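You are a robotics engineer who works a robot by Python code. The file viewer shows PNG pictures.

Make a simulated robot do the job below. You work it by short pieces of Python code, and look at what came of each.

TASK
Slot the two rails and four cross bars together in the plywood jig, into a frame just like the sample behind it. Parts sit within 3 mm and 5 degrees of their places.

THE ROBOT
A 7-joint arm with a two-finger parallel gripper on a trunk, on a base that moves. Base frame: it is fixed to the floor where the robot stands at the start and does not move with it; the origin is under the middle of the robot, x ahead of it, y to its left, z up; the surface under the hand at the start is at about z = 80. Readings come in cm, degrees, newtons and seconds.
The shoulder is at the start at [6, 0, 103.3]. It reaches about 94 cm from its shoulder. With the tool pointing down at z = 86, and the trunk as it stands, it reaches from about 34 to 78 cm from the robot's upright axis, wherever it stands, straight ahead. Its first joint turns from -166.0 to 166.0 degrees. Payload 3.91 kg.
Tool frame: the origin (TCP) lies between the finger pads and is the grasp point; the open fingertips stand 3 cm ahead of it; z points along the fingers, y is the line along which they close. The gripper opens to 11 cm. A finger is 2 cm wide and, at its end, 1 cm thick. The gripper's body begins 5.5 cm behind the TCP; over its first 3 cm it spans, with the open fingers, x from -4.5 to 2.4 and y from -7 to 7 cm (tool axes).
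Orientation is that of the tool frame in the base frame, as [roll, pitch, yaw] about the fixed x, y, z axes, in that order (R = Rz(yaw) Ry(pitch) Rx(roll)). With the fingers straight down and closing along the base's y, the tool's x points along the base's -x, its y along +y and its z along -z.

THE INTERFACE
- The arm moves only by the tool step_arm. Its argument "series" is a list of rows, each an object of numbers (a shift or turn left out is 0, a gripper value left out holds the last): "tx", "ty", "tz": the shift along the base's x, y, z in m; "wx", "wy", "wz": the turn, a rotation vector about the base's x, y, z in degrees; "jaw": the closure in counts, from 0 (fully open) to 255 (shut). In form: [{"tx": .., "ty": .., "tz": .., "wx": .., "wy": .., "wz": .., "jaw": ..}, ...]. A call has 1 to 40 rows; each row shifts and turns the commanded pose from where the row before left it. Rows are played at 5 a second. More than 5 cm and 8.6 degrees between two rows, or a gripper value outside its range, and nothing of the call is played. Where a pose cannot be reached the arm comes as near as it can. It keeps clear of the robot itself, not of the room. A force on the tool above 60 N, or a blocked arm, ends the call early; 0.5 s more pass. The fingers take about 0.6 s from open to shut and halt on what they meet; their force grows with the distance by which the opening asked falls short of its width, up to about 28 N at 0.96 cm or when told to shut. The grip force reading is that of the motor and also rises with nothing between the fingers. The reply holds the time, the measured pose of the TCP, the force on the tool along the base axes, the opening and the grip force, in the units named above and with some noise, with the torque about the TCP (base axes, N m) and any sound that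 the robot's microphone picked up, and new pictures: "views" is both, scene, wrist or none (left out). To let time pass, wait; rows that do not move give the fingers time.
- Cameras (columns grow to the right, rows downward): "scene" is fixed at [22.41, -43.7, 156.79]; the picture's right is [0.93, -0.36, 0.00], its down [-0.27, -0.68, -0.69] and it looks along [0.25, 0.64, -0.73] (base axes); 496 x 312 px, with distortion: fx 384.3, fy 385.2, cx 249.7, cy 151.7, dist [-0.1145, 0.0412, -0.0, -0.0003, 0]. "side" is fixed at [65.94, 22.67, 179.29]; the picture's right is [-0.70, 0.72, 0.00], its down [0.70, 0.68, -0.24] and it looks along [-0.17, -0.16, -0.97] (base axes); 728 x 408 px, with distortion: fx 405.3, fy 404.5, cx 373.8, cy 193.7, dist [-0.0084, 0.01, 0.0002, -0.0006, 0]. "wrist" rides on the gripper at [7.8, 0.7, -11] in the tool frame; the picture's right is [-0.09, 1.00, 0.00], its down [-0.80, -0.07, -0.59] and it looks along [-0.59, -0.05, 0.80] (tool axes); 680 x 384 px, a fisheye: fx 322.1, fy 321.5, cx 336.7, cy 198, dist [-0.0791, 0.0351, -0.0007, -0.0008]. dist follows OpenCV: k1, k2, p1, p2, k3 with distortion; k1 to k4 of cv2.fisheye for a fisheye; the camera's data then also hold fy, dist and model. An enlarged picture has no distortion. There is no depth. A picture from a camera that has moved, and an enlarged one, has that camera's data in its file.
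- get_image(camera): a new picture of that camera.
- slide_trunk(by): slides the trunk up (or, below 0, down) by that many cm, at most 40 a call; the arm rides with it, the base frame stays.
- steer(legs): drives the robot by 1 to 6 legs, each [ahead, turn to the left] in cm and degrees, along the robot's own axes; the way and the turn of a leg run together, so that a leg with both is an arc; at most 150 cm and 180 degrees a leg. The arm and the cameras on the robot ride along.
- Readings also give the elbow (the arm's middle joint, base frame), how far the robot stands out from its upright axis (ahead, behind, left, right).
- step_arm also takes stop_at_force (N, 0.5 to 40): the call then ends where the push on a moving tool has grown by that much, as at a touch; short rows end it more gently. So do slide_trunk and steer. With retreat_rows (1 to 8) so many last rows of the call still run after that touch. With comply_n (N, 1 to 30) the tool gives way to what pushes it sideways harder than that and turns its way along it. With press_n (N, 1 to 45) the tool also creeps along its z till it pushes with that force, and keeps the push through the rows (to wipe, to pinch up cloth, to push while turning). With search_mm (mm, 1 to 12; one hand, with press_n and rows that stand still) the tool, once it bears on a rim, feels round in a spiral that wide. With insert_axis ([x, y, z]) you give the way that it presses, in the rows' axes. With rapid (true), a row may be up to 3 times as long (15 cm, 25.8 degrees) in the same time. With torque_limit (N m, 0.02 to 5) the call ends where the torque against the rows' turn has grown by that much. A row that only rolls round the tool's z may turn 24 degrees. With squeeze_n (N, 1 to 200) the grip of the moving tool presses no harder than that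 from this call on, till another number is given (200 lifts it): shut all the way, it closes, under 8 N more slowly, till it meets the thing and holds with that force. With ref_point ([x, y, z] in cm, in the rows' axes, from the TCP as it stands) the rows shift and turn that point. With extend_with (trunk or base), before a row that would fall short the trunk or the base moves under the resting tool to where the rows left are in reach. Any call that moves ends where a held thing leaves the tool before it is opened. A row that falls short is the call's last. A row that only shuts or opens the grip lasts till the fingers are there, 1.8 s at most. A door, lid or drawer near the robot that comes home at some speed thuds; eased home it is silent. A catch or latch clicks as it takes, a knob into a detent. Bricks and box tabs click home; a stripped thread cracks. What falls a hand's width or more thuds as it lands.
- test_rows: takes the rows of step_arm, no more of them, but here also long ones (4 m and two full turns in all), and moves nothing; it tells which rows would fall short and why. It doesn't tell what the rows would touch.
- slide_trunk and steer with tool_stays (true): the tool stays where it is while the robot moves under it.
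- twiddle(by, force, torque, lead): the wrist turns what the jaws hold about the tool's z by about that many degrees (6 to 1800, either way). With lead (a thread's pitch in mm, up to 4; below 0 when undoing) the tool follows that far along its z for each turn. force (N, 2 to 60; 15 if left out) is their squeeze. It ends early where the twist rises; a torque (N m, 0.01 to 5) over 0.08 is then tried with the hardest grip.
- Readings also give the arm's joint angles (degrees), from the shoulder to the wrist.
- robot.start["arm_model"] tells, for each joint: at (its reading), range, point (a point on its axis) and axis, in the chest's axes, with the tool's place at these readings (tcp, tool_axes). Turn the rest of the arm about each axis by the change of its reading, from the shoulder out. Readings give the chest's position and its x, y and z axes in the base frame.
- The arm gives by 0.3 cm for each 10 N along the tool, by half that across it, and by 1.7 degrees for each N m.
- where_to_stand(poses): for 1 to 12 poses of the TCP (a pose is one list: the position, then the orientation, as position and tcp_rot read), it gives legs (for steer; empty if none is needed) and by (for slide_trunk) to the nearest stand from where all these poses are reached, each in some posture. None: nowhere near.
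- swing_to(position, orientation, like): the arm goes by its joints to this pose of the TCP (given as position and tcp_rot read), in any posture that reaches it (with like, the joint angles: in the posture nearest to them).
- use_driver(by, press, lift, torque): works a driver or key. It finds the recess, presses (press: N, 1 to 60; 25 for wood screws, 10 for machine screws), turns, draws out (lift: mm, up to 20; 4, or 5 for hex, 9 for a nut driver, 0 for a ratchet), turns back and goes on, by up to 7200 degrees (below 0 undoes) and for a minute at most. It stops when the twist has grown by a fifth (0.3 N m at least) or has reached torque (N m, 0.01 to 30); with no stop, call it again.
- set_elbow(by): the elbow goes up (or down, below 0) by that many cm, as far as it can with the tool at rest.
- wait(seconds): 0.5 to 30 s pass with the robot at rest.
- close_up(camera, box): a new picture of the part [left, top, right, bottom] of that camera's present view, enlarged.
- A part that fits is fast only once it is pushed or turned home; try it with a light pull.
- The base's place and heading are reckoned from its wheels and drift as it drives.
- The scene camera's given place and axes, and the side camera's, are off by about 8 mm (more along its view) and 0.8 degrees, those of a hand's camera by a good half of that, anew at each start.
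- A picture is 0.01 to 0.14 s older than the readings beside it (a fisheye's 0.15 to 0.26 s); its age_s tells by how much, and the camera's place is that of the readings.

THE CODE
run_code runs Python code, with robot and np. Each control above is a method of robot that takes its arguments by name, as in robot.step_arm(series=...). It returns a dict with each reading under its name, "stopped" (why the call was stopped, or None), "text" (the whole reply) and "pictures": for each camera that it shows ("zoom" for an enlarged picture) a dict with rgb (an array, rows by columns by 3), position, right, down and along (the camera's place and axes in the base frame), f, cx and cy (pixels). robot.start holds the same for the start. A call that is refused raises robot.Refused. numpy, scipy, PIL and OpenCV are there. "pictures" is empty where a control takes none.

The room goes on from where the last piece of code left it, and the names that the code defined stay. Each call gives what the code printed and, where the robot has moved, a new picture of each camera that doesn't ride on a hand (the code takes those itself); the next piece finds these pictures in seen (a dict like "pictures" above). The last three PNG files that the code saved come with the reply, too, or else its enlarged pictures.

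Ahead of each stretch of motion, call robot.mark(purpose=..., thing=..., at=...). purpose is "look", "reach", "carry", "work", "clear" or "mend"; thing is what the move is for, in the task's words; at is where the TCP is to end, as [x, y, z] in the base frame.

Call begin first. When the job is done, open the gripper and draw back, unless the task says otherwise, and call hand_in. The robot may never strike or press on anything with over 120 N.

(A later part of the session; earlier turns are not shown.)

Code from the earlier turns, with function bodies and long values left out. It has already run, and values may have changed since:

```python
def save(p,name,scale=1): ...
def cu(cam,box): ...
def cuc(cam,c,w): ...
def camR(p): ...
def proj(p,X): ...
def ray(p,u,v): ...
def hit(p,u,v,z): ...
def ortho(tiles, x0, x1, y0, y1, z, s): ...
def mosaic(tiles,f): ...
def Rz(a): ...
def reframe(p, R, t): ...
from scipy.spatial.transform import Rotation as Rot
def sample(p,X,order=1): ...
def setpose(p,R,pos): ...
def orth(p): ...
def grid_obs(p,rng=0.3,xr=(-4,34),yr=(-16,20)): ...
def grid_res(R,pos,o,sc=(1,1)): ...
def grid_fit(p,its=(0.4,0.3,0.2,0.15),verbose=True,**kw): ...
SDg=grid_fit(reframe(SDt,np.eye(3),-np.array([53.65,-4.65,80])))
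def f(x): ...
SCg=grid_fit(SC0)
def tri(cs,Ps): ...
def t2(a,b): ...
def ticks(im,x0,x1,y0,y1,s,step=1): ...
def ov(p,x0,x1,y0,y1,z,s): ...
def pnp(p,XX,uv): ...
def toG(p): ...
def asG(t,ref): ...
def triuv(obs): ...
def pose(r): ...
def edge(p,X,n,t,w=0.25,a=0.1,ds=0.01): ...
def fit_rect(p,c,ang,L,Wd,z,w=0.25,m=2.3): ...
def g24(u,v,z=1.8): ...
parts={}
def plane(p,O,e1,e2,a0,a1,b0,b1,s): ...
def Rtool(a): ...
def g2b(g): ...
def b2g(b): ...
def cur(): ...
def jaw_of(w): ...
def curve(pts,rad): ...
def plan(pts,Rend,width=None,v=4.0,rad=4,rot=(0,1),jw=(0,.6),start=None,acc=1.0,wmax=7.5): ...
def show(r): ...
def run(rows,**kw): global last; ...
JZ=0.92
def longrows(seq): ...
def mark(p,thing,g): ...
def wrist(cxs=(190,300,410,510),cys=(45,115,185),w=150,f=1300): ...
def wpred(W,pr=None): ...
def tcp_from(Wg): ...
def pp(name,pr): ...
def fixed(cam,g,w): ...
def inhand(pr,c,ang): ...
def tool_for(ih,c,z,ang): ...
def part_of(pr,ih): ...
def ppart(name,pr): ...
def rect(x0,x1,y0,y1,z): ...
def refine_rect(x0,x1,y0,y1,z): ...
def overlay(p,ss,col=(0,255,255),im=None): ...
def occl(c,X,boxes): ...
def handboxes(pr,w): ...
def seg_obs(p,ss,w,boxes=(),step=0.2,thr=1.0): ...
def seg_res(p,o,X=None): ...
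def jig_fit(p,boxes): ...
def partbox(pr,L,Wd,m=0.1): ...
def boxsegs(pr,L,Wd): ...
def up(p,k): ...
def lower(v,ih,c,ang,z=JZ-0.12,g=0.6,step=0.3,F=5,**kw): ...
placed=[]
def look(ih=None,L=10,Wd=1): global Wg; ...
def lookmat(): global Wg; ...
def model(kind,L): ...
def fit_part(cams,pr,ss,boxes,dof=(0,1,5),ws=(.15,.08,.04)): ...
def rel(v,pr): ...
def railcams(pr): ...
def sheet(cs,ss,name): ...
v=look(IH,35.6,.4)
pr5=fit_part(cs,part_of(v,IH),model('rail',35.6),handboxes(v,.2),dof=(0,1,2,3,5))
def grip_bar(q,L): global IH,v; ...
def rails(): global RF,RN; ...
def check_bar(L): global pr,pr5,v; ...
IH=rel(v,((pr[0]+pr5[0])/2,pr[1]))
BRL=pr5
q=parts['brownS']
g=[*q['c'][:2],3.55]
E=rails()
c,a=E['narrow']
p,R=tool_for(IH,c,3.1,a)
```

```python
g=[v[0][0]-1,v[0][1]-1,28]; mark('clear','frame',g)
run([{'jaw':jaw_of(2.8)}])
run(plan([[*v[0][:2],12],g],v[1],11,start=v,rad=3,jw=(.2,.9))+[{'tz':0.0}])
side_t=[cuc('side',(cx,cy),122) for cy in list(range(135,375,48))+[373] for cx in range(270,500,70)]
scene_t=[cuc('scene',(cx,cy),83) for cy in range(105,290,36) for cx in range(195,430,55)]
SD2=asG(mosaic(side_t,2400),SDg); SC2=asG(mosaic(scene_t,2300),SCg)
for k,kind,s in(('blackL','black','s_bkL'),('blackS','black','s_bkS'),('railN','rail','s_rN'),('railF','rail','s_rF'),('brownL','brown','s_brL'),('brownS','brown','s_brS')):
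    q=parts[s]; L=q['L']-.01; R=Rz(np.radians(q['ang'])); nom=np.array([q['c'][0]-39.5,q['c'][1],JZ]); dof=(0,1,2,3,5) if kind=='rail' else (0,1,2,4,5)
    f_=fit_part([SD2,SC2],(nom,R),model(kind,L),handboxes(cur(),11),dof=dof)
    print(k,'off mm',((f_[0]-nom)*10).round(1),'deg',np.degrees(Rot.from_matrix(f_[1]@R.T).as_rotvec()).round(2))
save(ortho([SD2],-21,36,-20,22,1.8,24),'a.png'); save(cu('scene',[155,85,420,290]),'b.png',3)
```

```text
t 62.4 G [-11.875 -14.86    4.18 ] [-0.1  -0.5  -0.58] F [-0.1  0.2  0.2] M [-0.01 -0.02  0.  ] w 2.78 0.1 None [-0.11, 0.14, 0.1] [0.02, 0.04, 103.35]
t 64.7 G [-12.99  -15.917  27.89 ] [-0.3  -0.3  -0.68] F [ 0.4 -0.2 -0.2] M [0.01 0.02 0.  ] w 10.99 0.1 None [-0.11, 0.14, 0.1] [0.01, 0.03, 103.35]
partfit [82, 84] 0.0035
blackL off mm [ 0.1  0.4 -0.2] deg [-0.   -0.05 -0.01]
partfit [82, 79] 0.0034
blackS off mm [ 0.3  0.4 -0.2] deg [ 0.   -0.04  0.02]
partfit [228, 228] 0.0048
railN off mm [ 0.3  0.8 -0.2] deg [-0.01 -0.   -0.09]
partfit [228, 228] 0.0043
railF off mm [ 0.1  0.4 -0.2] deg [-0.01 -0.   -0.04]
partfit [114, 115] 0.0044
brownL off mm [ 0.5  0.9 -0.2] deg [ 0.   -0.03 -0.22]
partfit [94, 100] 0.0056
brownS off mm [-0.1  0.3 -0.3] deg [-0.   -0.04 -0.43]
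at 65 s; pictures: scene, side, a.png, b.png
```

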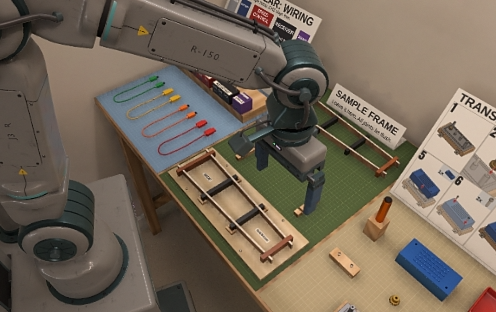

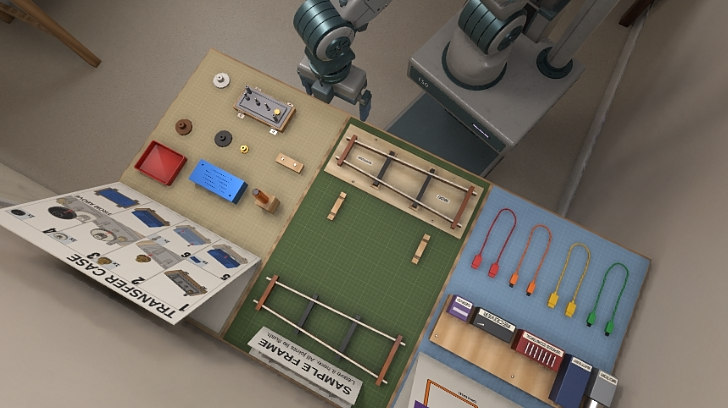

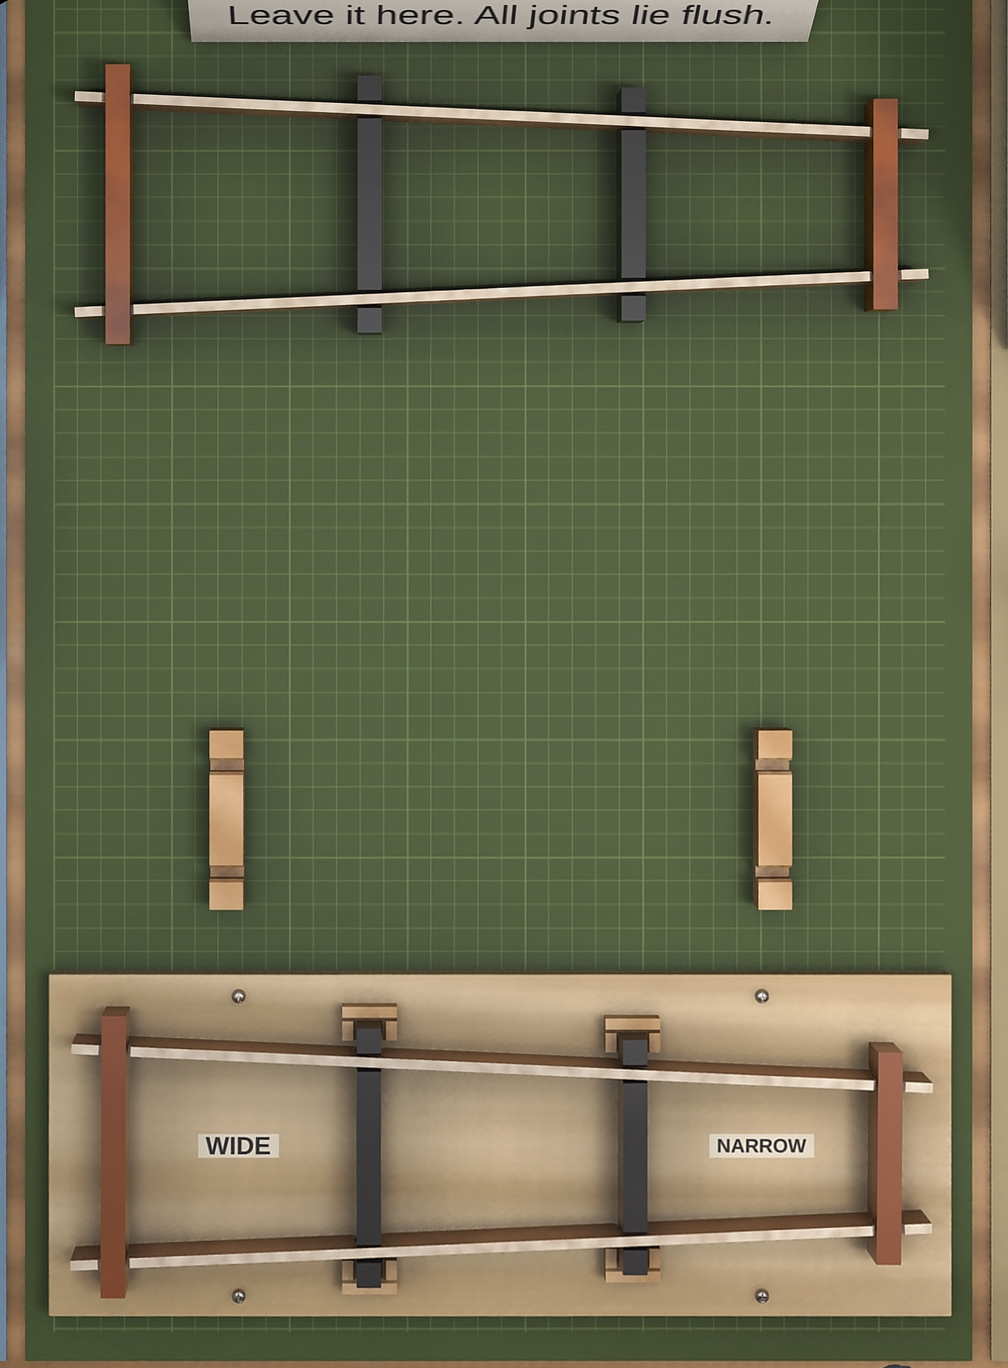

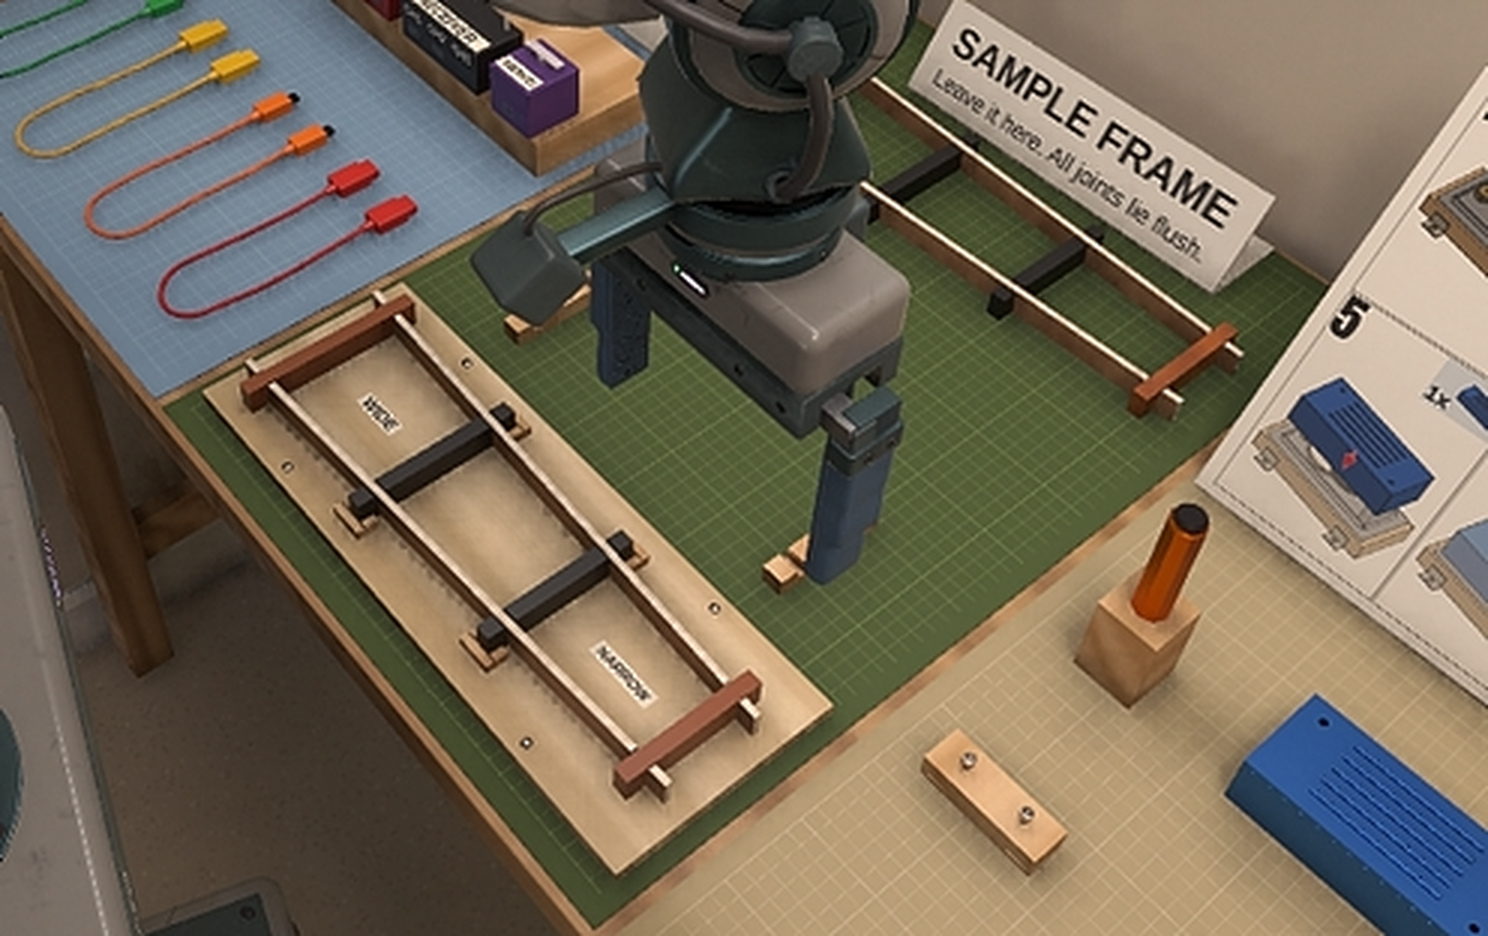

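Request:
hand_in()

```text
Handed in.
```

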